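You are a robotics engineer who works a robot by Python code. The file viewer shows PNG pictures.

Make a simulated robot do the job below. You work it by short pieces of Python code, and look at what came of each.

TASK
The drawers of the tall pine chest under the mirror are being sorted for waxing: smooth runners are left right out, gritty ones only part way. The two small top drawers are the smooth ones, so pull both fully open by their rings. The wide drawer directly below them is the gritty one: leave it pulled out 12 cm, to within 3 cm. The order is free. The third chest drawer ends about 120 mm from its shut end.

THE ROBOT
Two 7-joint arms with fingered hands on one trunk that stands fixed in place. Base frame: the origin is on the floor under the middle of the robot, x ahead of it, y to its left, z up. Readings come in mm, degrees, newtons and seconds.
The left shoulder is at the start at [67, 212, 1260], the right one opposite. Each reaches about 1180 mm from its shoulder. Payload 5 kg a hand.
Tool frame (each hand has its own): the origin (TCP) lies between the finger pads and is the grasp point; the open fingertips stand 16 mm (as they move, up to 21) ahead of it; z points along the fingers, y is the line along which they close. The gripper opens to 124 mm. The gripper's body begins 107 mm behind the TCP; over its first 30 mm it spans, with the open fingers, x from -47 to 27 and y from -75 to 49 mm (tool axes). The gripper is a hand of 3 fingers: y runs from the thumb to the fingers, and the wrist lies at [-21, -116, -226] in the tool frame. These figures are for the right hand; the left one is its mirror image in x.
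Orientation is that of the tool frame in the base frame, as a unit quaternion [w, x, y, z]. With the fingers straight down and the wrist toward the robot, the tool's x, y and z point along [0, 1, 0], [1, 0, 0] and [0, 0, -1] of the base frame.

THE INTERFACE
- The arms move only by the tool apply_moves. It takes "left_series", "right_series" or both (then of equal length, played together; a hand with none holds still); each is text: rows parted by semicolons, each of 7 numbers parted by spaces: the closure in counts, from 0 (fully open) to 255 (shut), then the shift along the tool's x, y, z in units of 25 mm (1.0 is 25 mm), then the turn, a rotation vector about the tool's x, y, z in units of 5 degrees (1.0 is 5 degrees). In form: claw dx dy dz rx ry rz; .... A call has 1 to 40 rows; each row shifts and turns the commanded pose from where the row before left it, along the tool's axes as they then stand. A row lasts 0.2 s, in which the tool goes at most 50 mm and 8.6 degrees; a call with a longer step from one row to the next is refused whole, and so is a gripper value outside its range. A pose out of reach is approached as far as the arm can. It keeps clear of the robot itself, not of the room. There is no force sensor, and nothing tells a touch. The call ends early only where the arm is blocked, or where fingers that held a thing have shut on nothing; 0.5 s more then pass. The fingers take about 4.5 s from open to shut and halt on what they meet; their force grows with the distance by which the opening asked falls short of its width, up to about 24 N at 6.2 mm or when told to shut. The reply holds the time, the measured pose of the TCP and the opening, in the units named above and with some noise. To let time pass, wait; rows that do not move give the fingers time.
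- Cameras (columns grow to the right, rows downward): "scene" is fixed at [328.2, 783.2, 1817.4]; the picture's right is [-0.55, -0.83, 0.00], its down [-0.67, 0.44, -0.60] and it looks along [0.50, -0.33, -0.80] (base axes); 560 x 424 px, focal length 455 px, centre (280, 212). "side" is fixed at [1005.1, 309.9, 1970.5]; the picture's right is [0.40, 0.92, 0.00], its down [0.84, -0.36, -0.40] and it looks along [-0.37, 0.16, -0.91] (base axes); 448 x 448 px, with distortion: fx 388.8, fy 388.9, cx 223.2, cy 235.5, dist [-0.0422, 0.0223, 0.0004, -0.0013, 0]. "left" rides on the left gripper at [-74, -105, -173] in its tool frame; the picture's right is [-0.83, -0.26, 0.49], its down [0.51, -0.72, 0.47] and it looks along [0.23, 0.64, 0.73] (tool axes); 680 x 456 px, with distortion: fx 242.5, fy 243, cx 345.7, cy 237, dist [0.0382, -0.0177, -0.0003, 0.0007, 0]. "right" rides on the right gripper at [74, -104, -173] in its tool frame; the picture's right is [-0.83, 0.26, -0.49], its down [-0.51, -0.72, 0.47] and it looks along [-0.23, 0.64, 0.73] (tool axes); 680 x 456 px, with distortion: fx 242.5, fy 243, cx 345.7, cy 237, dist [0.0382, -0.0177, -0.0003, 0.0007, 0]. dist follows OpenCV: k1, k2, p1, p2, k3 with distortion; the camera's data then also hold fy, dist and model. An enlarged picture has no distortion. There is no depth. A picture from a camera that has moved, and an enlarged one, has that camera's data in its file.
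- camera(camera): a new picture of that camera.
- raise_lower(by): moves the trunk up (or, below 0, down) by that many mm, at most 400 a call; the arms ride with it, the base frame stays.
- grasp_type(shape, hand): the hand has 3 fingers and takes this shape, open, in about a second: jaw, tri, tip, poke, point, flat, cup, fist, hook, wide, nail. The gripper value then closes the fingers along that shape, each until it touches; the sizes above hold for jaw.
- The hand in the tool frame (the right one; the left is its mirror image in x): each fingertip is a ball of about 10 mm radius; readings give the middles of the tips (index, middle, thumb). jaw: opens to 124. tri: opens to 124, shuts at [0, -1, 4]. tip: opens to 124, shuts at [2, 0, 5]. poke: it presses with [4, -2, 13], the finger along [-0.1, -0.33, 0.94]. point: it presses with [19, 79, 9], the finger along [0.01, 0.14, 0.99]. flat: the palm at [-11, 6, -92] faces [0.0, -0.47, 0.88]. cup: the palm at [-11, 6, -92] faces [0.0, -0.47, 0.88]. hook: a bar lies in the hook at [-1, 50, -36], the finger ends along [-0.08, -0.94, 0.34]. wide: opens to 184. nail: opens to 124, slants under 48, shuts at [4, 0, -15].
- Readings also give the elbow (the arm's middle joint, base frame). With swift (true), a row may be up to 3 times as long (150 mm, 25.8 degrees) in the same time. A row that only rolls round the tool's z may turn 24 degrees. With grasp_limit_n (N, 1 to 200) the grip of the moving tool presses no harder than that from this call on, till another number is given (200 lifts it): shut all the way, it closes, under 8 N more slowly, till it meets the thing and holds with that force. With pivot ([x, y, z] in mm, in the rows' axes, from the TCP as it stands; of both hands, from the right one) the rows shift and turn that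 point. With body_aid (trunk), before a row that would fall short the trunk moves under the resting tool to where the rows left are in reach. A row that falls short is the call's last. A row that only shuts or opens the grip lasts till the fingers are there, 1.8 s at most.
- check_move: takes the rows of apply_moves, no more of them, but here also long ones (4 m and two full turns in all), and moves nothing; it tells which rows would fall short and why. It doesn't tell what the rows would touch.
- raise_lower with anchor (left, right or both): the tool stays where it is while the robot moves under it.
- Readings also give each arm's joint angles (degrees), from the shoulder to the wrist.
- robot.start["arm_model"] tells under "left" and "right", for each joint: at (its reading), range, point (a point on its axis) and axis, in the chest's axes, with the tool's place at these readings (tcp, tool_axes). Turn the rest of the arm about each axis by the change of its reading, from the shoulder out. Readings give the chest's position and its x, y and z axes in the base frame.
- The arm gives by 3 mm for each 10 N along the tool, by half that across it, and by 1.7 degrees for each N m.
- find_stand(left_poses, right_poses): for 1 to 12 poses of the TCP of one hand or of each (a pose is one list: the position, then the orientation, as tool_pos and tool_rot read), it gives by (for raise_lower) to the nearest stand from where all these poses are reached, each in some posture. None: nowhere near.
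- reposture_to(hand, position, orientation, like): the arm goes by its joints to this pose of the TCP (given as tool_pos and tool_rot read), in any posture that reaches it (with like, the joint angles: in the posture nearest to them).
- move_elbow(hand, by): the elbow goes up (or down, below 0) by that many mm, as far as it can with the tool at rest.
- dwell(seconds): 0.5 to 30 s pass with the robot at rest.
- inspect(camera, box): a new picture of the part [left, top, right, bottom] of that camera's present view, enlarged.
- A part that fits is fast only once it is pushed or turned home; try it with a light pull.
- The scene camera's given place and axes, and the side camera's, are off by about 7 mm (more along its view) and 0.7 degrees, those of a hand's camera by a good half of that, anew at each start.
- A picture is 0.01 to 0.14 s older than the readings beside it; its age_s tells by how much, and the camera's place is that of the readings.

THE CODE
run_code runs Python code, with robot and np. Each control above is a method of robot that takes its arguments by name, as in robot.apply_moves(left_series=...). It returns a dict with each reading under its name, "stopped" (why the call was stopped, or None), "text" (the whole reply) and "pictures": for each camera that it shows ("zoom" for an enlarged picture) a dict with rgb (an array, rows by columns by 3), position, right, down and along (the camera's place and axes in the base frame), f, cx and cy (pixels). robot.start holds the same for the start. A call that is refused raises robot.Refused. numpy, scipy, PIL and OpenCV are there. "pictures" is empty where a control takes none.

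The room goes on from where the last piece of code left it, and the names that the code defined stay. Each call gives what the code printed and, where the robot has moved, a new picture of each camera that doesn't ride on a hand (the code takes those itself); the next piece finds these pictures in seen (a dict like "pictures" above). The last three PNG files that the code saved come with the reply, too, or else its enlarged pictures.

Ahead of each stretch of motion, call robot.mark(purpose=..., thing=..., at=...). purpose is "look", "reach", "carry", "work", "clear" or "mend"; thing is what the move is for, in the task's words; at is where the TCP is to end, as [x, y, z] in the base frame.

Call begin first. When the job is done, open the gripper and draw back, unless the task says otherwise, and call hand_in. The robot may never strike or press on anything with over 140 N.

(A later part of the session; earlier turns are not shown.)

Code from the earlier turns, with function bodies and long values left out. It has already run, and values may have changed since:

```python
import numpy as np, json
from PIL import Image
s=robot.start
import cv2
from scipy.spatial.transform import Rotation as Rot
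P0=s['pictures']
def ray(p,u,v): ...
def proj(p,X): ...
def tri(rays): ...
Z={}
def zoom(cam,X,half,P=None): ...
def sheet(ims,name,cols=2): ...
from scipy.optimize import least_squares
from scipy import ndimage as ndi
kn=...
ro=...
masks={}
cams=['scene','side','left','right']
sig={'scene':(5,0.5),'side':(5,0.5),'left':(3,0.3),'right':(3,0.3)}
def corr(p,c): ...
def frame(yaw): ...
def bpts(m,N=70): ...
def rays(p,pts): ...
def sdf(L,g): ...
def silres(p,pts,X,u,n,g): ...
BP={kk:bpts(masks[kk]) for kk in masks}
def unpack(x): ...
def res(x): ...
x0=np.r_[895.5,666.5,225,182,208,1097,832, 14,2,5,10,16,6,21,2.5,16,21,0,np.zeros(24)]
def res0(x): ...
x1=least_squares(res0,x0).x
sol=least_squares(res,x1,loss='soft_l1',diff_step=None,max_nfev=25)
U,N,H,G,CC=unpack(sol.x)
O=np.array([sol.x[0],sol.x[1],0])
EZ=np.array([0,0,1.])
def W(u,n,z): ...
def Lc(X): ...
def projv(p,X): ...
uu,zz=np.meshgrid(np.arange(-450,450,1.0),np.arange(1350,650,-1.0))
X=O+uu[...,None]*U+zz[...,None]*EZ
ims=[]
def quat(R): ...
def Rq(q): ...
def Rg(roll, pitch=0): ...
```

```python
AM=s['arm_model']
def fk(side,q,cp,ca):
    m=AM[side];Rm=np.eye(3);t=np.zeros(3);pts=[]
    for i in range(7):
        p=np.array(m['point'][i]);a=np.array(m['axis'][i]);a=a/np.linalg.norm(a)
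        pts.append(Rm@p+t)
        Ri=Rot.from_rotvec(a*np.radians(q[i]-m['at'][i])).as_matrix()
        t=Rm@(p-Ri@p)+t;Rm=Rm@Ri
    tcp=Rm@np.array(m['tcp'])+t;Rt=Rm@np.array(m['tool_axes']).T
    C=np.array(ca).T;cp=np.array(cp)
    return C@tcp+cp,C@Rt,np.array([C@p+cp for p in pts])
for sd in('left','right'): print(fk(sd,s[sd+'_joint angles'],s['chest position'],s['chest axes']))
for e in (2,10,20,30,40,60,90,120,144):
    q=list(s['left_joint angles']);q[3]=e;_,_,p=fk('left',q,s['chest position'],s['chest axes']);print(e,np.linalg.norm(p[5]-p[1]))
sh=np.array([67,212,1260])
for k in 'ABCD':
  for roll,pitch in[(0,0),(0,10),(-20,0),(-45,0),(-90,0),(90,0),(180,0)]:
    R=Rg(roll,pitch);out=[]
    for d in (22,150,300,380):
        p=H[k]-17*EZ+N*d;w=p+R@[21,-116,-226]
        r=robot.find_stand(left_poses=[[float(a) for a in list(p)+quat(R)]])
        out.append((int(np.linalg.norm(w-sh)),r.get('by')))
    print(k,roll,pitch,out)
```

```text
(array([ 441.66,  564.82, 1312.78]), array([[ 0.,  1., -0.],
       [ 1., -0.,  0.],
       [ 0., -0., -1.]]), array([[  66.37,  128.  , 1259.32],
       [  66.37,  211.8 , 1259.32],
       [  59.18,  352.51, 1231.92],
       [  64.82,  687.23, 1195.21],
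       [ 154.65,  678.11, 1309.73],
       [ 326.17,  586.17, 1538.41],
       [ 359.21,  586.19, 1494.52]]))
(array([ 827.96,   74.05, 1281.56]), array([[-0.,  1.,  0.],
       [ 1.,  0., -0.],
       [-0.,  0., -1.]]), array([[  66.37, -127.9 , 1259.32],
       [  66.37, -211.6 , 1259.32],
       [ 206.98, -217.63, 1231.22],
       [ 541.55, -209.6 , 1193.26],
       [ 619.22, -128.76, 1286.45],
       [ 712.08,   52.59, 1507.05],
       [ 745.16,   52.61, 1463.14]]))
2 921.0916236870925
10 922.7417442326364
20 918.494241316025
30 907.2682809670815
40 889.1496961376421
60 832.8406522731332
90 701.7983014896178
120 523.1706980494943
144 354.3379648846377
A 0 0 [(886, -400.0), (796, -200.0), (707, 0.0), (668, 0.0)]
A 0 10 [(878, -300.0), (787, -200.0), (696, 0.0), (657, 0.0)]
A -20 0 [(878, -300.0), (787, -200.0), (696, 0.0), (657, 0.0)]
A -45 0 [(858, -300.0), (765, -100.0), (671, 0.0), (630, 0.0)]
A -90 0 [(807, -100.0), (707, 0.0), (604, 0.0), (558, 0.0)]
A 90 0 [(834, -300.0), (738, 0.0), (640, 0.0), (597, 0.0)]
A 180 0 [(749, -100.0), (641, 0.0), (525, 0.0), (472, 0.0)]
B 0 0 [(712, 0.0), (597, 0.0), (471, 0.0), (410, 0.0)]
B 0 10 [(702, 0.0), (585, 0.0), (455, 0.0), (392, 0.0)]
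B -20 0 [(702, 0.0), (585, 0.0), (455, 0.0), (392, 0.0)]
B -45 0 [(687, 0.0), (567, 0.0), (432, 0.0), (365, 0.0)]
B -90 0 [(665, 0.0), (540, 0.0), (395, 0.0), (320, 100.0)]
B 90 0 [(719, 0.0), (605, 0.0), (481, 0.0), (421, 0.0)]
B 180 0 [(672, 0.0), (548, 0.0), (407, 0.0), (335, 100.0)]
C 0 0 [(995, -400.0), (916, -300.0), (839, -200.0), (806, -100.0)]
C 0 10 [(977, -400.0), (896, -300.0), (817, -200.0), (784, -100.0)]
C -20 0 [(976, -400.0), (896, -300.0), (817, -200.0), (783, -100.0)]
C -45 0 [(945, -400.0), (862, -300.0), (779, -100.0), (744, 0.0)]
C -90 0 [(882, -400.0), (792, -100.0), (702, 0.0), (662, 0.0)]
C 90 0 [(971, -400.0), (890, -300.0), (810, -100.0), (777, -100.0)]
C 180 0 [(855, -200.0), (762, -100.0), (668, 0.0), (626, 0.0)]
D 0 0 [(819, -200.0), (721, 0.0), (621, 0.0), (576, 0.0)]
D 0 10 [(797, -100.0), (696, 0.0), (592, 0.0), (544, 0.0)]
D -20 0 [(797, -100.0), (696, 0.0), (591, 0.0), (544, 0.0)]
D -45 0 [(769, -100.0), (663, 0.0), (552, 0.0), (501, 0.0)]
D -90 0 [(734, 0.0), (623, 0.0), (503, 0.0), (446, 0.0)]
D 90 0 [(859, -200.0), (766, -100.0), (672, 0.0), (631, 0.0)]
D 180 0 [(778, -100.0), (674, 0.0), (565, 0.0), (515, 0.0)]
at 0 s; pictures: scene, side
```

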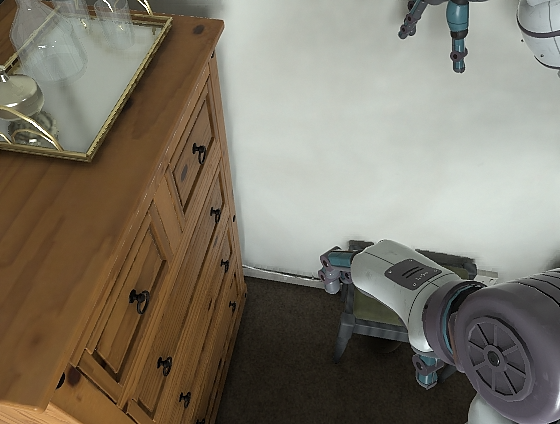

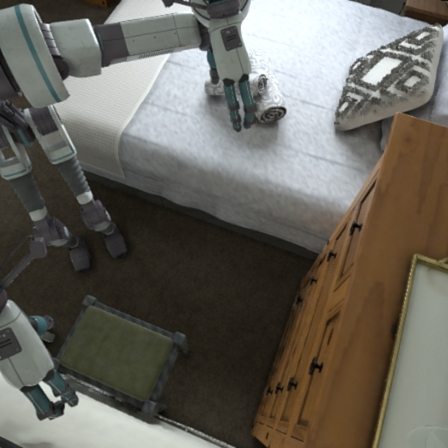

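```python
from scipy.spatial.transform import Slerp
def rows_from(p,R,poses,claws):
    out=[]
    for (p2,R2),c in zip(poses,claws):
        d=R.T@(p2-p)/25;rv=np.degrees(Rot.from_matrix(R.T@R2).as_rotvec())/5
        out.append('%d '%round(c)+' '.join('%.4f'%a for a in list(d)+list(rv)));p,R=p2,R2
    return '; '.join(out)
p0=np.array(s['left_tool_pos']);R0=Rq(s['left_tool_rot'])
RC={k:H[k]-17*EZ for k in H}
for k in 'DAB':
  for roll,pitch in[(0,0),(0,15),(-45,0),(-90,0),(90,0),(180,0)]:
    R=Rg(roll,pitch)
    ps=[(RC[k]+N*d,R) for d in (200,100,18,150 if k=='D' else 380)]
    r=robot.check_move(left_series=rows_from(p0,R0,ps,[100]*4));print(k,roll,pitch,r['text'])
print(r.keys())
```

```text
D 0 0 left hand would fall short: row 2, 3, 4 (row 2: joint 7 at its end (1 is at the shoulder); short by 63.0 mm and 0.0 degrees; another posture of the arm reaches the last pose; with body_aid the robot looks for a place from which the rows are in reach)
left fingertips at the last pose, as now bent (base frame): [[592.0, 755.0, 828.0], [593.0, 755.0, 803.0], [692.0, 652.0, 819.0]]
D 0 15 every row is in reach
left fingertips at the last pose, as now bent (base frame): [[594.0, 756.0, 827.0], [590.0, 752.0, 803.0], [692.0, 652.0, 819.0]]
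D -45 0 every row is in reach
left fingertips at the last pose, as now bent (base frame): [[602.0, 744.0, 775.0], [616.0, 733.0, 758.0], [677.0, 667.0, 870.0]]
D -90 0 every row is in reach
left fingertips at the last pose, as now bent (base frame): [[636.0, 711.0, 748.0], [655.0, 694.0, 748.0], [641.0, 703.0, 891.0]]
D 90 0 every row is in reach
left fingertips at the last pose, as now bent (base frame): [[649.0, 698.0, 890.0], [632.0, 717.0, 890.0], [641.0, 703.0, 747.0]]
D 180 0 every row is in reach
left fingertips at the last pose, as now bent (base frame): [[693.0, 655.0, 810.0], [694.0, 655.0, 835.0], [590.0, 754.0, 819.0]]
A 0 0 every row is in reach
left fingertips at the last pose, as now bent (base frame): [[705.0, 318.0, 1092.0], [706.0, 319.0, 1067.0], [805.0, 216.0, 1083.0]]
A 0 15 every row is in reach
left fingertips at the last pose, as now bent (base frame): [[706.0, 320.0, 1090.0], [702.0, 316.0, 1066.0], [805.0, 216.0, 1082.0]]
A -45 0 left hand would fall short: row 3, 4 (row 3: joint 1, 2 at its end (1 is at the shoulder); short by 52.0 mm and 0.0 degrees; another posture of the arm reaches the last pose; with body_aid the robot looks for a place from which the rows are in reach)
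left fingertips at the last pose, as now bent (base frame): [[715.0, 308.0, 1039.0], [728.0, 297.0, 1021.0], [790.0, 231.0, 1134.0]]
A -90 0 every row is in reach
left fingertips at the last pose, as now bent (base frame): [[749.0, 275.0, 1012.0], [767.0, 258.0, 1012.0], [754.0, 267.0, 1155.0]]
A 90 0 every row is in reach
left fingertips at the last pose, as now bent (base frame): [[762.0, 262.0, 1154.0], [745.0, 280.0, 1154.0], [754.0, 267.0, 1011.0]]
A 180 0 every row is in reach
left fingertips at the last pose, as now bent (base frame): [[806.0, 218.0, 1074.0], [806.0, 219.0, 1099.0], [703.0, 318.0, 1083.0]]
B 0 0 every row is in reach
left fingertips at the last pose, as now bent (base frame): [[449.0, 573.0, 1092.0], [449.0, 574.0, 1067.0], [549.0, 471.0, 1083.0]]
B 0 15 every row is in reach
left fingertips at the last pose, as now bent (base frame): [[450.0, 574.0, 1090.0], [446.0, 571.0, 1066.0], [549.0, 471.0, 1082.0]]
B -45 0 every row is in reach
left fingertips at the last pose, as now bent (base frame): [[459.0, 563.0, 1039.0], [472.0, 551.0, 1021.0], [534.0, 486.0, 1134.0]]
B -90 0 left hand would fall short: row 4 (row 4: joint 4 at its end (1 is at the shoulder); short by 38.0 mm and 0.0 degrees; the last pose is in reach with the trunk moved by 100.0 mm; with body_aid the robot looks for a place from which the rows are in reach)
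left fingertips at the last pose, as now bent (base frame): [[493.0, 529.0, 1012.0], [511.0, 512.0, 1012.0], [498.0, 522.0, 1155.0]]
B 90 0 every row is in reach
left fingertips at the last pose, as now bent (base frame): [[505.0, 517.0, 1154.0], [488.0, 535.0, 1154.0], [498.0, 522.0, 1011.0]]
B 180 0 left hand would fall short: row 4 (row 4: joint 4 at its end (1 is at the shoulder); short by 22.0 mm and 0.0 degrees; the last pose is in reach with the trunk moved by 50.0 mm; with body_aid the robot looks for a place from which the rows are in reach)
left fingertips at the last pose, as now bent (base frame): [[549.0, 473.0, 1074.0], [550.0, 474.0, 1099.0], [446.0, 572.0, 1083.0]]
dict_keys(['stopped', 'text', 'left hand would fall short', 'left fingertips at the last pose, as now bent (base frame)', 'pictures'])
at 0 s; pictures: scene, side
```

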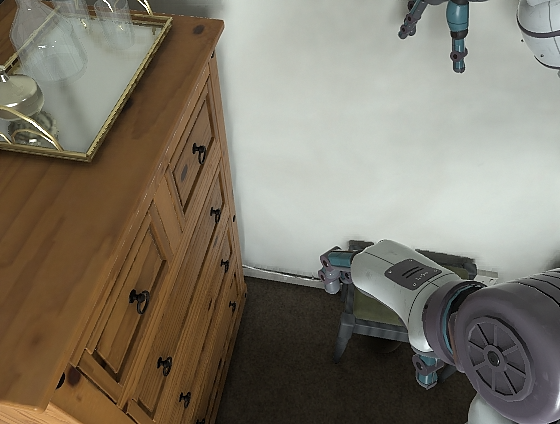

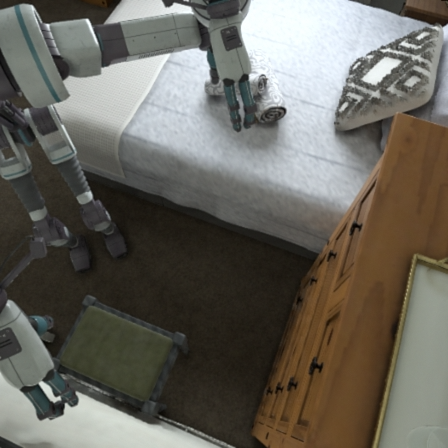

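```python
rng=np.array(AM['left']['range'])
def ik(p,R,q0,cp=s['chest position'],ca=s['chest axes'],w=0.02):
    def f(q):
        t,Rt,_=fk('left',q,cp,ca)
        return np.r_[t-p,np.degrees(Rot.from_matrix(Rt.T@R).as_rotvec())*4,w*(q-q0)]
    so=least_squares(f,np.clip(q0,rng[:,0]+.01,rng[:,1]-.01),bounds=(rng[:,0],rng[:,1]),max_nfev=30)
    return so.x,np.linalg.norm(so.fun[:6])
def interp(p,R,p2,R2,n):
    sl=Slerp([0,1],Rot.from_matrix([R,R2]))
    return [(p+(p2-p)*t,sl(t).as_matrix()) for t in np.linspace(0,1,n+1)[1:]]
np.set_printoptions(precision=0)
for roll in(0,30,60,90,180):
    q=np.array(s['left_joint angles']);p,R=p0,R0;print('roll',roll)
    for k,d in[('D',200),('D',18),('D',140),('A',200),('A',18),('A',350),('B',350),('B',18),('B',380)]:
        for pp,RR in interp(p,R,RC[k]+N*d,Rg(roll),8): q,e=ik(pp,RR,q)
        p,R=pp,RR;pts=fk('left',q,s['chest position'],s['chest axes'])[2]
        print(k,d,q,round(e,1),'elbow',Lc(pts[3]),'wrist',Lc(pts[5]))
np.set_printoptions(precision=2)
```

```text
roll 0
D 200 [ 32.  -4.  32.  93. -92. -51. 172.] 0.4 elbow [-198.  855.  787.] wrist [-91. 426. 798.]
D 18 [ 49.   9.  34.  67. -90. -47. 172.] 17.9 elbow [-181.  684.  841.] wrist [-96. 249. 820.]
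D 140 [ 37.   1.  32.  85. -90. -51. 172.] 3.6 elbow [-199.  796.  797.] wrist [-92. 366. 802.]
A 200 [  65.  -16.   15.   77. -107.  -73.  157.] 0.0 elbow [ 47. 766. 925.] wrist [ 296.  426. 1061.]
A 18 [ 84.   2.   8.  40. -93. -76. 172.] 0.2 elbow [  17.  587. 1038.] wrist [ 296.  244. 1062.]
A 350 [  52.  -16.   -4.   94. -103.  -86.  149.] 0.0 elbow [ -6. 833. 864.] wrist [ 296.  576. 1061.]
B 350 [ 27.  -4.  15. 133. -76. -71. 133.] 0.0 elbow [-221.  882.  782.] wrist [ -65.  575. 1061.]
B 18 [ 54.  16.  23.  87. -69. -61. 146.] 0.0 elbow [-193.  625.  875.] wrist [ -65.  244. 1061.]
B 380 [ 24.  -5.  13. 136. -78. -72. 133.] 0.0 elbow [-227.  908.  781.] wrist [ -65.  605. 1061.]
roll 30
D 200 [ 49. -19.  66.  87.   7.  33.  27.] 0.0 elbow [-37. 850. 843.] wrist [-117.  425.  743.]
D 18 [62.  1. 66. 55.  6. 42. 25.] 0.0 elbow [-90. 662. 884.] wrist [-117.  243.  743.]
D 140 [ 53. -13.  66.  78.   7.  35.  26.] 0.0 elbow [-48. 790. 848.] wrist [-117.  365.  743.]
A 200 [ 64. -23.  28.  77.  43.  56. -30.] 0.0 elbow [ 66. 811. 929.] wrist [ 270.  425. 1006.]
A 18 [ 82.  -4.  30.  41.  44.  63. -18.] 0.0 elbow [  38.  621. 1022.] wrist [ 270.  243. 1006.]
A 350 [ 47. -23.   5.  94.  55.  66. -43.] 0.0 elbow [ -1. 895. 862.] wrist [ 270.  575. 1007.]
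B 350 [ 26. -16.  26. 131.  84.  41. -55.] 0.0 elbow [-161.  959.  795.] wrist [ -91.  575. 1007.]
B 18 [ 53.  10.  32.  85.  84.  41. -41.] 0.0 elbow [-168.  655.  861.] wrist [ -91.  243. 1007.]
B 380 [ 22. -18.  24. 134.  83.  42. -54.] 0.0 elbow [-170.  988.  798.] wrist [ -91.  605. 1007.]
roll 60
D 200 [ 37. -10.  51.  83.   8.  42.  10.] 0.0 elbow [-151.  859.  796.] wrist [-167.  425.  708.]
D 18 [53.  9. 51. 50.  7. 50. 10.] 0.0 elbow [-176.  662.  855.] wrist [-167.  243.  708.]
D 140 [41. -4. 52. 75.  8. 43.  9.] 0.0 elbow [-156.  798.  805.] wrist [-167.  365.  708.]
A 200 [ 60. -23.  30.  82.  21.  42. -37.] 0.0 elbow [ 47. 828. 906.] wrist [220. 425. 972.]
A 18 [ 76.  -4.  33.  48.  23.  51. -29.] 0.0 elbow [ 21. 639. 982.] wrist [220. 243. 972.]
A 350 [ 42. -23.   8.  99.  40.  49. -56.] 0.0 elbow [-28. 920. 845.] wrist [220. 575. 972.]
B 350 [ 23. -17.  33. 130.  61.  22. -52.] 0.0 elbow [-180.  980.  794.] wrist [-141.  575.  972.]
B 18 [ 49.  13.  33.  84.  60.  29. -40.] 0.0 elbow [-211.  663.  847.] wrist [-141.  243.  972.]
B 380 [ 19. -18.  31. 133.  60.  23. -51.] 0.0 elbow [-188. 1011.  799.] wrist [-141.  605.  972.]
roll 90
D 200 [26.  1. 40. 84.  6. 43. -8.] 0.0 elbow [-267.  860.  781.] wrist [-228.  425.  704.]
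D 18 [45. 17. 38. 51.  5. 51. -5.] 0.0 elbow [-258.  663.  844.] wrist [-228.  243.  704.]
D 140 [31.  6. 40. 75.  6. 44. -7.] 0.0 elbow [-265.  798.  791.] wrist [-228.  365.  704.]
A 200 [ 56. -22.  32.  90.  -5.  26. -35.] 0.0 elbow [ 25. 840. 885.] wrist [159. 425. 967.]
A 18 [ 72.  -5.  36.  58.  -3.  35. -33.] 0.0 elbow [  5. 659. 950.] wrist [159. 243. 967.]
A 350 [ 37. -23.  11. 106.  25.  28. -65.] 0.0 elbow [-52. 941. 833.] wrist [159. 576. 967.]
B 350 [ 16.  -8.  34. 132.  42.  12. -48.] 0.0 elbow [-272.  973.  785.] wrist [-202.  575.  967.]
B 18 [ 41.  21.  30.  86.  43.  20. -39.] 0.0 elbow [-297.  659.  846.] wrist [-202.  243.  967.]
B 380 [ 12. -10.  32. 135.  40.  13. -48.] 0.0 elbow [-277. 1005.  791.] wrist [-202.  605.  967.]
roll 180
D 200 [  1.  34.  21. 102.  -1.   3. -51.] 0.0 elbow [-556.  799.  889.] wrist [-323.  426.  841.]
D 18 [ 23.  47.   7.  73.   2.  13. -45.] 0.0 elbow [-502.  638.  934.] wrist [-323.  243.  841.]
D 140 [  7.  38.  18.  94.   0.   5. -49.] 0.0 elbow [-544.  744.  899.] wrist [-323.  365.  841.]
A 200 [ 49.  26.  -8. 108.  -8. -43. -58.] 0.0 elbow [-265.  613.  876.] wrist [  65.  426. 1104.]
A 18 [ 64.  32. -13.  79.   4. -26. -61.] 0.0 elbow [-245.  527.  961.] wrist [  65.  244. 1104.]
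A 350 [ 41.  18. -12. 125. -18. -54. -58.] 0.0 elbow [-261.  693.  827.] wrist [  65.  576. 1104.]
B 350 [-11.  36.  38. 143.  14. -31. -54.] 0.0 elbow [-622.  829.  942.] wrist [-296.  576. 1104.]
B 18 [ 17.  65.  15.  95.  25.  -9. -50.] 0.0 elbow [-573.  587. 1063.] wrist [-296.  244. 1104.]
B 380 [-14.  34.  38. 144.  14. -26. -56.] 15.1 elbow [-626.  857.  942.] wrist [-305.  592. 1092.]
at 0 s; pictures: none, as the robot has not moved
```

```python
RG=Rg(28)
pre=RC['D']+N*160
np.set_printoptions(precision=0)
for g in([45,-15,60,85,10,35,25],[35,0,40,85,50,40,-10],[25,15,20,85,70,45,-20],[15,30,0,85,90,45,-30]):
    q,e=ik(pre,RG,np.array(g,float));q,e=ik(pre,RG,q);print(q,round(e,2))
    qs=np.array(s['left_joint angles'])
    for t in np.linspace(0,1,7):
        tc,Rt,pts=fk('left',qs+(q-qs)*t,s['chest position'],s['chest axes'])
        d=(pre-p0)/np.linalg.norm(pre-p0)
        print('   tcp',Lc(tc),'off',round(np.linalg.norm(np.cross(tc-p0,d))),'wrist',Lc(pts[5]),'elbow',Lc(pts[3]))
np.set_printoptions(precision=2)
ps=[(RC[k]+N*d,RG) for k,d in[('D',160),('D',18),('D',180),('A',180),('A',18),('A',400),('B',400),('B',18),('B',400)]]
print(robot.check_move(left_series=rows_from(p0,R0,ps,[100]*len(ps)))['text'])
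```

```text
[ 51. -15.  64.  81.  13.  34.  23.] 0.0
   tcp [-251.  387. 1313.] off 2 wrist [-348.  453. 1538.] elbow [-605.  565. 1195.]
   tcp [-290.  260. 1319.] off 125 wrist [-464.  396. 1446.] elbow [-588.  597. 1071.]
   tcp [-381.  151. 1282.] off 245 wrist [-534.  353. 1305.] elbow [-527.  630.  960.]
   tcp [-462.   86. 1174.] off 316 wrist [-537.  325. 1136.] elbow [-430.  666.  874.]
   tcp [-471.   70. 1025.] off 302 wrist [-463.  318.  966.] elbow [-308.  707.  823.]
   tcp [-382.   97.  890.] off 192 wrist [-316.  335.  828.] elbow [-176.  755.  812.]
   tcp [-207.  160.  819.] off 0 wrist [-115.  385.  746.] elbow [-51. 813. 841.]
[37. -4. 39. 81. 54. 44. -2.] 0.0
   tcp [-251.  387. 1313.] off 2 wrist [-348.  453. 1538.] elbow [-605.  565. 1195.]
   tcp [-245.  278. 1292.] off 90 wrist [-429.  379. 1435.] elbow [-594.  595. 1084.]
   tcp [-275.  172. 1252.] off 173 wrist [-473.  326. 1295.] elbow [-551.  630.  982.]
   tcp [-317.   94. 1170.] off 223 wrist [-465.  298. 1134.] elbow [-481.  671.  896.]
   tcp [-334.   63. 1050.] off 216 wrist [-400.  296.  974.] elbow [-390.  716.  834.]
   tcp [-299.   86.  921.] off 140 wrist [-279.  325.  838.] elbow [-285.  767.  799.]
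   tcp [-207.  160.  819.] off 0 wrist [-115.  385.  746.] elbow [-175.  822.  796.]
[ 30.   7.  24.  81.  74.  57. -10.] 0.0
   tcp [-251.  387. 1313.] off 2 wrist [-348.  453. 1538.] elbow [-605.  565. 1195.]
   tcp [-217.  286. 1284.] off 83 wrist [-405.  372. 1432.] elbow [-597.  591. 1098.]
   tcp [-217.  185. 1247.] off 157 wrist [-432.  313. 1294.] elbow [-566.  623. 1006.]
   tcp [-243.  103. 1177.] off 200 wrist [-418.  283. 1138.] elbow [-513.  660.  925.]
   tcp [-265.   64. 1068.] off 195 wrist [-358.  285.  983.] elbow [-443.  702.  860.]
   tcp [-258.   82.  938.] off 128 wrist [-254.  319.  847.] elbow [-360.  748.  814.]
   tcp [-207.  160.  819.] off 0 wrist [-115.  385.  746.] elbow [-269.  798.  791.]
[ 27.  19.  10.  81.  89.  69. -12.] 0.0
   tcp [-251.  387. 1313.] off 2 wrist [-348.  453. 1538.] elbow [-605.  565. 1195.]
   tcp [-192.  293. 1281.] off 88 wrist [-384.  367. 1432.] elbow [-598.  586. 1112.]
   tcp [-171.  196. 1249.] off 161 wrist [-396.  305. 1297.] elbow [-575.  611. 1031.]
   tcp [-184.  111. 1187.] off 203 wrist [-376.  273. 1145.] elbow [-537.  641.  958.]
   tcp [-212.   65. 1083.] off 197 wrist [-320.  276.  993.] elbow [-484.  676.  895.]
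   tcp [-225.   78.  950.] off 129 wrist [-231.  314.  855.] elbow [-420.  715.  844.]
   tcp [-207.  160.  819.] off 0 wrist [-115.  385.  746.] elbow [-347.  757.  809.]
every row is in reach
left fingertips at the last pose, as now bent (base frame): [[443.0, 550.0, 1124.0], [436.0, 559.0, 1102.0], [529.0, 462.0, 1049.0]]
at 0 s; pictures: scene, side
```

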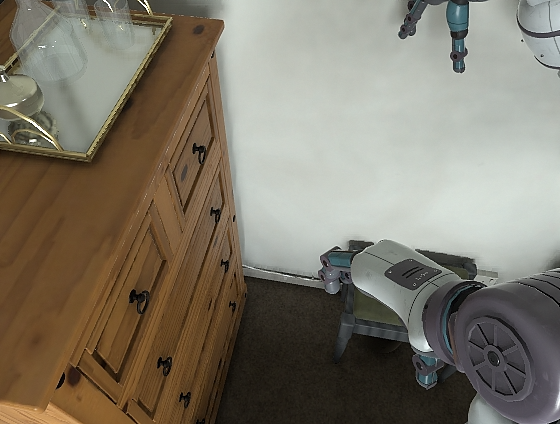

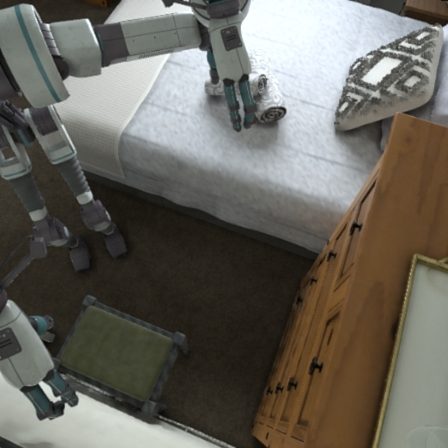

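```python
def ease(n,a=0.25):
    t=(np.arange(n)+0.5)/n;v=np.minimum(1,np.minimum(t,1-t)/a);v=np.maximum(v,0.15);return np.cumsum(v)/v.sum()
def line(p,R,p2,R2,n,a=0.25):
    sl=Slerp([0,1],Rot.from_matrix([R,R2]))
    return [(p+(p2-p)*t,sl(min(t,1)).as_matrix()) for t in ease(n,a)]
print(np.degrees(Rot.from_matrix(R0.T@RG).magnitude()))
ps=line(p0,R0,pre,RG,22)
q=np.array(s['left_joint angles']);np.set_printoptions(precision=0)
for pp,RR in ps:
    q,e=ik(pp,RR,q);pts=fk('left',q,s['chest position'],s['chest axes'])[2];print(q,round(e,1),Lc(pp),Lc(pts[5]),Lc(pts[3]))
np.set_printoptions(precision=2)
rows=rows_from(p0,R0,ps,np.linspace(5,105,22))
print(robot.check_move(left_series=rows)['text'])
```

```text
130.40458400599954
[  11.   78.   66.  119.   89. -105.   19.] 0.0 [-250.  384. 1309.] [-349.  454. 1533.] [-606.  567. 1190.]
[  11.   76.   66.  120.   87. -103.   20.] 0.0 [-249.  380. 1301.] [-352.  456. 1521.] [-607.  571. 1177.]
[  10.   74.   66.  122.   84. -101.   21.] 0.0 [-248.  374. 1288.] [-356.  461. 1501.] [-608.  578. 1156.]
[ 10.  70.  65. 124.  80. -98.  22.] 0.0 [-246.  366. 1269.] [-361.  466. 1473.] [-608.  590. 1127.]
[  9.  65.  64. 128.  74. -94.  24.] 0.0 [-244.  355. 1245.] [-365.  474. 1434.] [-607.  608. 1089.]
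[  9.  59.  63. 131.  66. -89.  26.] 0.0 [-242.  341. 1215.] [-366.  482. 1386.] [-603.  633. 1043.]
[  8.  52.  60. 134.  57. -83.  28.] 0.0 [-239.  327. 1185.] [-364.  489. 1336.] [-593.  663.  998.]
[  9.  46.  56. 135.  47. -76.  30.] 0.0 [-236.  314. 1156.] [-359.  495. 1285.] [-576.  695.  954.]
[ 10.  38.  52. 136.  38. -70.  32.] 0.0 [-234.  300. 1126.] [-350.  499. 1233.] [-548.  729.  910.]
[ 11.  31.  48. 136.  28. -62.  34.] 0.0 [-231.  287. 1096.] [-338.  501. 1180.] [-509.  764.  867.]
[ 14.  22.  45. 134.  19. -55.  35.] 0.0 [-229.  273. 1067.] [-323.  501. 1128.] [-457.  800.  830.]
[ 17.  14.  44. 131.  11. -46.  35.] 0.0 [-226.  260. 1037.] [-305.  498. 1076.] [-396.  834.  802.]
[ 21.   5.  43. 128.   4. -36.  35.] 0.0 [-223.  246. 1007.] [-284.  492. 1025.] [-328.  862.  785.]
[ 25.  -2.  45. 123.  -2. -25.  36.] 0.0 [-221.  232.  978.] [-260.  484.  976.] [-256.  881.  780.]
[ 31.  -9.  49. 117.  -5. -14.  36.] 0.0 [-218.  219.  948.] [-235.  472.  928.] [-186.  889.  787.]
[ 37. -14.  54. 110.  -7.  -3.  35.] 0.0 [-215.  205.  918.] [-209.  457.  882.] [-123.  884.  803.]
[ 43. -17.  60. 103.  -6.   8.  34.] 0.0 [-213.  192.  889.] [-181.  439.  838.] [-75. 869. 822.]
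[ 48. -18.  64.  96.  -4.  17.  33.] 0.0 [-211.  181.  864.] [-158.  422.  804.] [-48. 850. 837.]
[ 51. -18.  67.  90.  -3.  24.  32.] 0.0 [-209.  172.  845.] [-139.  407.  779.] [-34. 832. 847.]
[ 53. -17.  69.  86.  -1.  28.  32.] 0.0 [-208.  166.  832.] [-127.  396.  762.] [-27. 818. 854.]
[ 55. -17.  70.  83.  -0.  31.  32.] 0.0 [-207.  162.  824.] [-119.  389.  752.] [-24. 809. 857.]
[ 55. -17.  71.  81.   0.  33.  32.] 0.0 [-207.  160.  819.] [-115.  385.  746.] [-23. 804. 859.]
every row is in reach
left fingertips at the last pose, as now bent (base frame): [[594.0, 739.0, 860.0], [586.0, 748.0, 838.0], [679.0, 651.0, 785.0]]
at 0 s; pictures: scene, side
```

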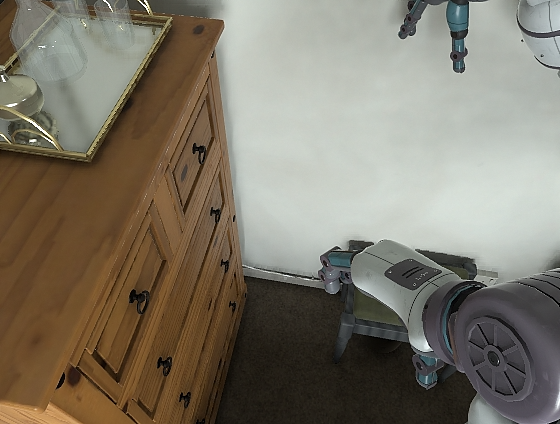

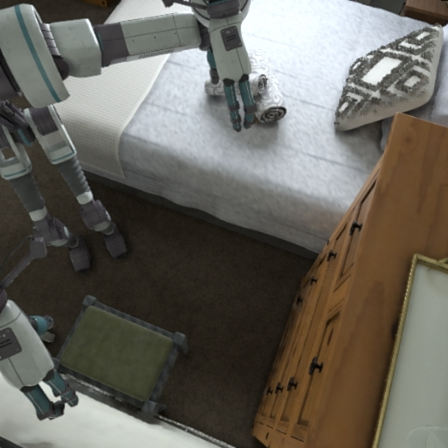

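```python
cur={'p':p0.copy(),'R':R0.copy()}
def show(r):
    print('stopped',r['stopped'],'t',r['clock']);p=np.array(r['left_tool_pos']);R=Rq(r['left_tool_rot'])
    print('tcp',p,'chest',Lc(p),'cmd-meas',Lc(cur['p'])-Lc(p),'rot err',np.degrees(Rot.from_matrix(cur['R'].T@R).as_rotvec()))
    print('w',r['left_gripper_width'],r['left_fingertips']);print('tips',[Lc(p+R@t) for t in r['left_fingertips']])
    print('q',r['left_joint angles'],'elbow',Lc(r['left_elbow']),'trunk',r['chest position'],'right',r['right_tool_pos'])
def go(ps,claws,**kw):
    global last
    if np.isscalar(claws): claws=[claws]*len(ps)
    r=robot.apply_moves(left_series=rows_from(cur['p'],cur['R'],ps,claws),**kw)
    cur['p'],cur['R']=ps[-1][0].copy(),ps[-1][1].copy();last=r;show(r)
    if r['stopped']: print(r['text'])
    return r
def fl(p): return [round(float(a),1) for a in p]
pre=RC['D']+N*120
robot.mark(purpose='reach',thing='ring of the wide drawer',at=fl(RC['D']+N*22))
r=go(line(p0,R0,pre,RG,22),np.linspace(5,105,22))
print(r['text'])
PL=robot.camera(camera='left')['pictures'];Image.fromarray(PL['left']['rgb']).resize((1360,912),Image.LANCZOS).save('l.png')
```

```text
stopped None t 4.9
tcp [660.6 723.4 819.2] chest [-207.49  120.28  819.2 ] cmd-meas [ 0.7  -0.28  0.16] rot err [-0.05 -0.03  0.18]
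w 75.0 [[-8.6, 46.7, 4.3], [15.6, 47.4, 5.2], [0.2, -46.7, 4.6]]
tips [array([-244.59,  116.02,  848.84]), array([-256.64,  115.11,  827.84]), array([-166.42,  115.64,  796.97])]
q [55.6, -11.6, 67.7, 75.4, 5.7, 34.6, 27.1] elbow [-43.46 769.38 855.2 ] trunk [48.2, 0.1, 1268.1] right [828.3, 73.5, 1281.3]
clock: 4.9
left_tool_pos: [660.6, 723.4, 819.2]
left_tool_rot: [0.567, -0.105, 0.699, 0.423]
left_gripper_width: 75.0
left_shape: jaw
left_fingertips: [[-8.6, 46.7, 4.3], [15.6, 47.4, 5.2], [0.2, -46.7, 4.6]]
left_joint angles: [55.6, -11.6, 67.7, 75.4, 5.7, 34.6, 27.1]
left_elbow: [320.0, 147.0, 855.2]
right_tool_pos: [828.3, 73.5, 1281.3]
right_tool_rot: [0.0, 0.707, 0.707, 0.0]
right_gripper_width: 123.8
right_shape: jaw
right_fingertips: [[8.6, 71.0, 4.1], [-15.8, 71.4, 4.5], [0.4, -72.5, 2.0]]
right_joint angles: [104.0, 2.4, -38.0, 82.3, 28.3, -113.5, 41.2]
right_elbow: [542.5, -207.7, 1191.7]
left joints allow a turn about the tool's z of: [360.0, -250.0]
trunk travel left (down, up): [-453.0, 111.0]
chest position: [48.2, 0.1, 1268.1]
chest axes: [[0.9035, 0.0, -0.4286], [0.0, 1.0, 0.0], [0.4286, 0.0, 0.9035]]
at 5 s; pictures: scene, side, l.png
```

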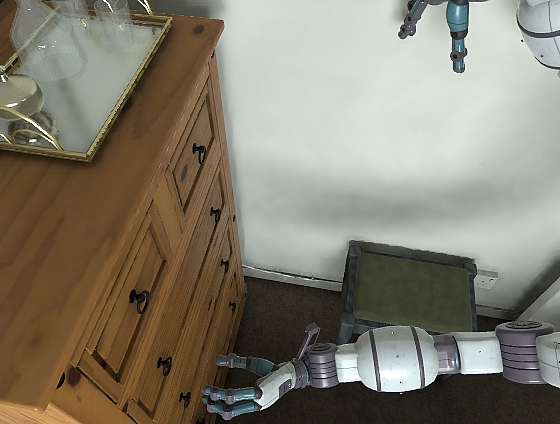

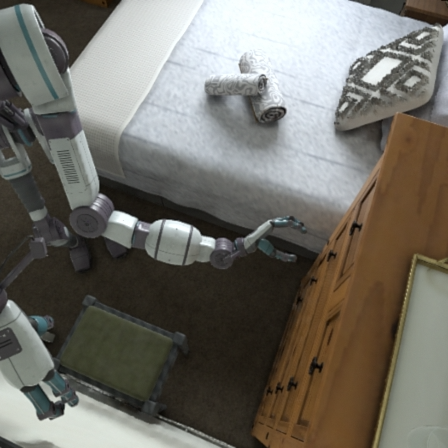

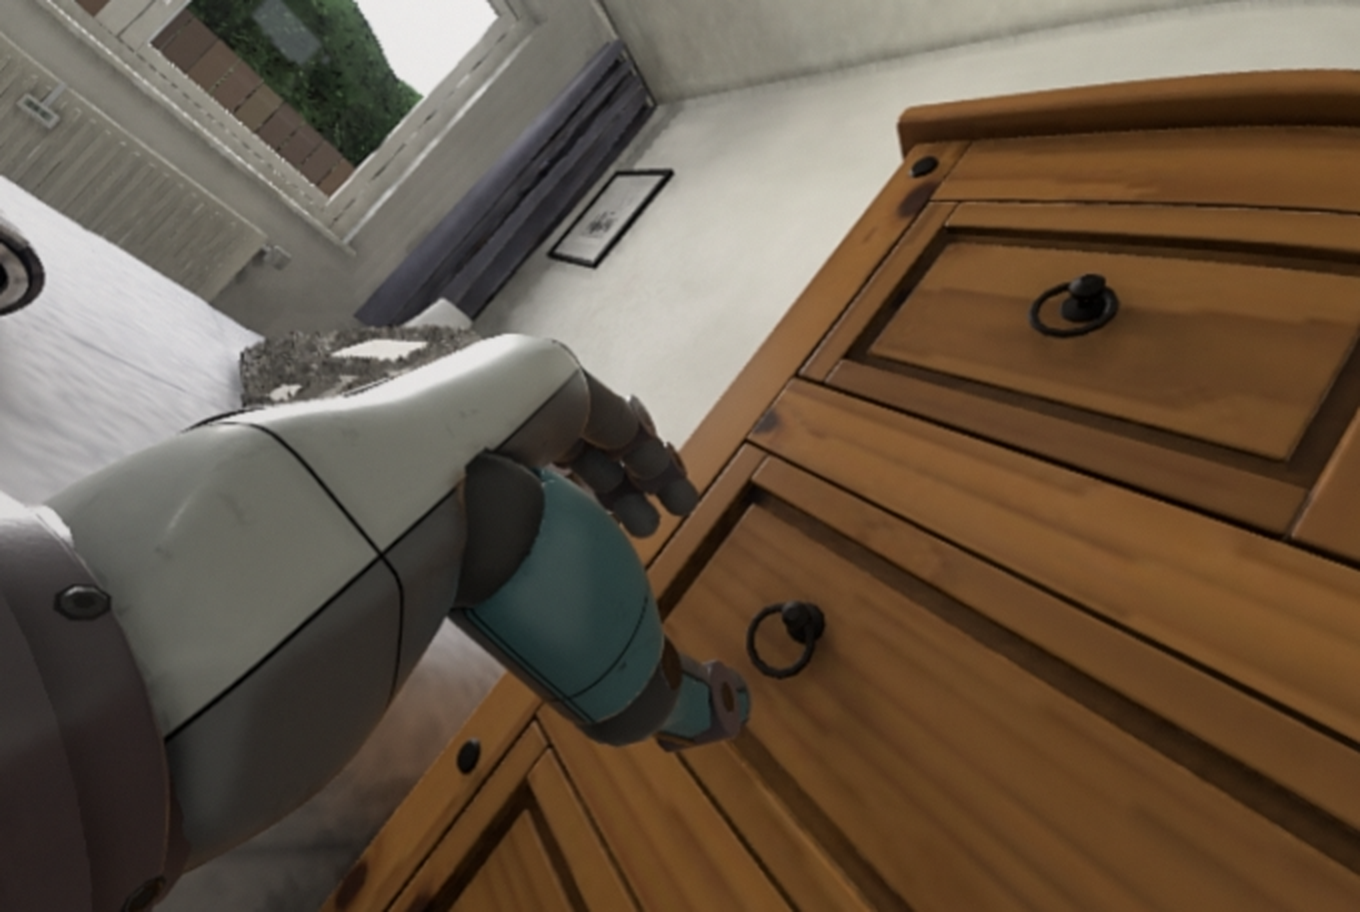

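```python
def getmask(p,X,cam):
    im=p['rgb'].astype(int)
    m=((im[...,0]-im[...,2])<28)&(im[...,0]<125)
    m=ndi.binary_closing(m,iterations=1);lab,n=ndi.label(m)
    u,v=proj(corr(p,CC[cam]),X)
    best=None
    for i in range(1,n+1):
        ys,xs=np.nonzero(lab==i)
        if len(ys)<400: continue
        d=np.hypot(xs.mean()-u,ys.mean()-v)
        if best is None or d<best[0]: best=(d,i)
    m=lab==best[1]
    holes,n=ndi.label(~m)
    for i in range(1,n+1):
        if (holes==i).sum()<60: m[holes==i]=True
    return m
ims=[]
for k in 'DB':
    kk=(k,'left',1);Z[kk]=zoom('left',RC[k]+10*N,40,PL);masks[kk]=getmask(Z[kk],H[k]+10*N-8*EZ,'left');BP[kk]=bpts(masks[kk])
    im=Z[kk]['rgb'].copy()
    for u,v in BP[kk]: cv2.circle(im,(int(u),int(v)),1,(0,255,0))
    ims.append(im)
def drawtips(p,cam,r):
    im=p['rgb'].copy();q=corr(p,CC[cam]);tp=np.array(r['left_tool_pos']);R=Rq(r['left_tool_rot'])
    for t in r['left_fingertips']:
        X=tp+R@t;d=X-q['position'];d/=np.linalg.norm(d);a=np.cross(d,EZ);a/=np.linalg.norm(a);b=np.cross(d,a)
        for th in np.linspace(0,6.28,24):
            u,v=proj(q,X+10*(a*np.cos(th)+b*np.sin(th)));cv2.circle(im,(int(round(u)),int(round(v))),1,(255,0,0),-1)
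    return im
for c in('scene','side'):
    ims.append(drawtips(zoom(c,pre,36),c,last))
ims.append(drawtips(zoom('left',pre,75,PL),'left',last))
sheet(ims,'a.png')
sol2=least_squares(res,sol.x,loss='soft_l1',max_nfev=20)
print(sol2.x[:7]);U2,N2,H2,G2,CC2=unpack(sol2.x);print({k:Lc(H2[k]) for k in H2},G2,CC2,np.std(sol2.fun[:-24])*2)
print(np.sqrt(np.diag(np.linalg.inv(sol2.jac.T@sol2.jac)))[:7])
```

```text
[ 895.6   662.85  225.21  180.67  207.06 1098.97  834.92]
{'A': array([ 182.68,   -2.13, 1098.97]), 'B': array([-178.66,   -2.29, 1098.97]), 'C': array([209.07,  -2.12, 834.92]), 'D': array([-205.05,   -2.3 ,  834.92])} [924.82   0.17   4.26   7.82  15.32   6.61  18.72   2.17  15.03  16.84  -0.31] {'scene': array([-1.37, -3.34,  6.53, -0.18,  0.55,  0.38]), 'side': array([ 0.93,  0.5 , -9.8 , -0.09,  0.01, -0.26]), 'left': array([-0.5 , -1.4 , -1.15, -0.01,  0.04,  0.01]), 'right': array([-1.23, -0.15,  2.17,  0.07, -0.16,  0.09])} 0.2491757673704847
Traceback (most recent call last):
  File "code13", line 37, in <module>
    print(np.sqrt(np.diag(np.linalg.inv(sol2.jac.T@sol2.jac)))[:7])
                          ~~~~~~~~~~~~~^^^^^^^^^^^^^^^^^^^^^
numpy.linalg.LinAlgError: Singular matrix
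at 5 s; pictures: a.png
```

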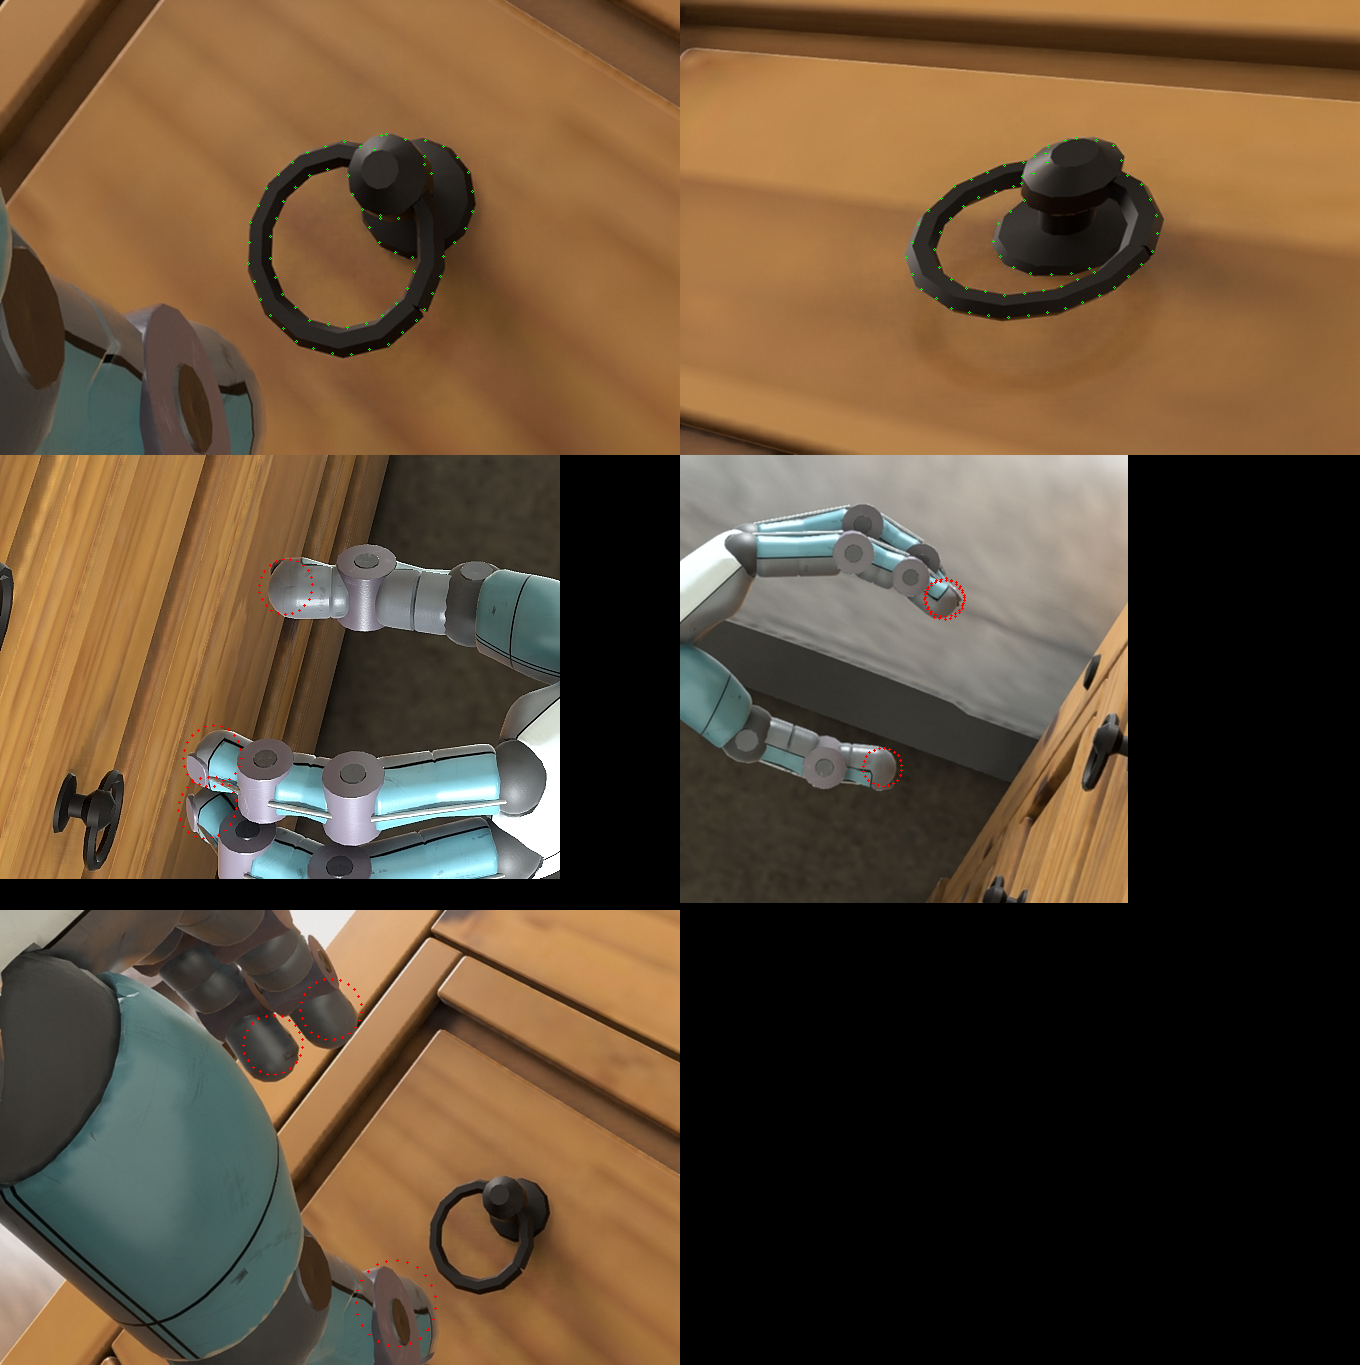

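```python
TZ={'scene':zoom('scene',pre,36),'side':zoom('side',pre,36),'left':zoom('left',pre,75,PL)}
tp=np.array(last['left_tool_pos']);Rt=Rq(last['left_tool_rot']);TW=[tp+Rt@t for t in last['left_fingertips']]
TO=[('scene',2,(297,133)),('scene',0,(219,304)),('side',2,(197,312)),('side',0,(263,145)),('left',0,(328,109)),('left',1,(271,142)),('left',2,(397,403))]
g0=np.array([12.3,2,4.5,8.3,15.5,6.5,18.7,2.2,15,17,0]);gs=np.array([1,.1,1,1,2,1,2,1,2,2,2])
def res2(x):
    u,n,H_,g,C=unpack(x);r=[res(x),(g-g0)/gs]
    for c,i,px in TO:
        p=corr(TZ[c],C[c]);r.append((proj(p,TW[i])-px)*np.linalg.norm(TW[i]-p['position'])/p['f']/2)
    return np.concatenate(r)
x=sol2.x.copy();x[7:18]=g0
sol3=least_squares(res2,x,loss='soft_l1',max_nfev=20)
print(sol3.x[:7]);U2,N2,H2,G2,CC2=unpack(sol3.x);print({k:Lc(H2[k]) for k in H2},G2,CC2)
print(sol3.fun[-14:]*2)
print(np.sqrt(np.diag(np.linalg.inv(sol3.jac.T@sol3.jac)))[:7])
```

```text
[ 895.59  664.13  225.12  181.02  207.14 1099.74  836.61]
{'A': array([ 182.12,   -2.74, 1099.74]), 'B': array([-179.91,   -3.48, 1099.74]), 'C': array([208.25,  -2.69, 836.61]), 'D': array([-206.04,   -3.53,  836.61])} [12.25  1.97  4.53  8.32 16.47  6.52 18.69  2.27 16.09 17.03 -0.14] {'scene': array([-1.72, -1.07,  5.13, -0.09,  0.58,  0.52]), 'side': array([ -0.47,   0.24, -11.3 ,  -0.02,   0.09,  -0.21]), 'left': array([-0.09, -2.87,  0.24, -0.08,  0.02, -0.04]), 'right': array([-1.96, -0.35,  3.53,  0.08, -0.27,  0.11])}
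[-2.29  0.34 -0.19 -0.22  0.64 -1.23 -1.86 -1.21  0.97 -0.83  0.4  -0.02 -0.2   0.92]
[1.12 1.23 0.25 0.85 0.89 1.08 1.07]
at 5 s; pictures: 190_zoom.png, 191_zoom.png, 192_zoom.png
```

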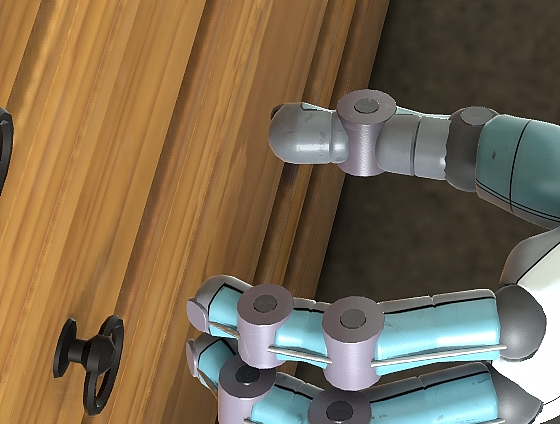

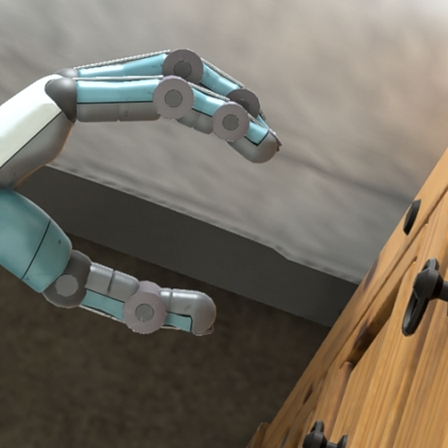

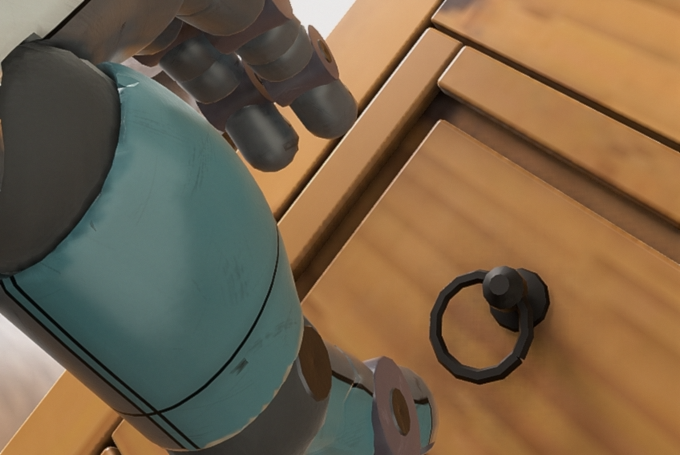

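```python
U,N,H,G,CC=unpack(sol3.x);O=np.array([sol3.x[0],sol3.x[1],0]);RC={k:H[k]-17*EZ for k in H};RG=Rg(28)
def gp(k,n): return RC[k]+N*n-RG@[3.3,1.1,0]
robot.mark(purpose='reach',thing='ring of the wide drawer',at=fl(gp('D',16.3)))
r=go(line(cur['p'],cur['R'],gp('D',16.3),RG,8,0.4),np.linspace(108,130,8))
def look(X,name='a.png',hl=60):
    Pn={c:robot.camera(camera=c)['pictures'][c] for c in('scene','side','left')}
    zs={c:zoom(c,X,hl if c=='left' else 36,Pn) for c in Pn}
    sheet([zs['scene']['rgb'],zs['side']['rgb'],zs['left']['rgb'],Pn['left']['rgb']],name);return Pn,zs
Pn,zs=look(cur['p'])
```

```text
stopped None t 6.9
tcp [736.1 795.2 821.4] chest [-205.5    19.66  821.4 ] cmd-meas [ 0.88 -3.36  0.6 ] rot err [0.11 0.01 0.29]
w 60.6 [[-7.8, 39.8, 4.8], [14.5, 40.3, 5.7], [0.3, -40.9, 3.8]]
tips [array([-236.85,   14.78,  847.13]), array([-247.85,   13.88,  827.72]), array([-169.62,   15.94,  801.75])]
q [58.6, 3.4, 57.3, 54.3, 21.7, 42.5, 17.5] elbow [-112.27  665.59  875.8 ] trunk [48.4, -1.6, 1268.9] right [827.4, 74.3, 1281.9]
at 7 s; pictures: scene, side, a.png
```

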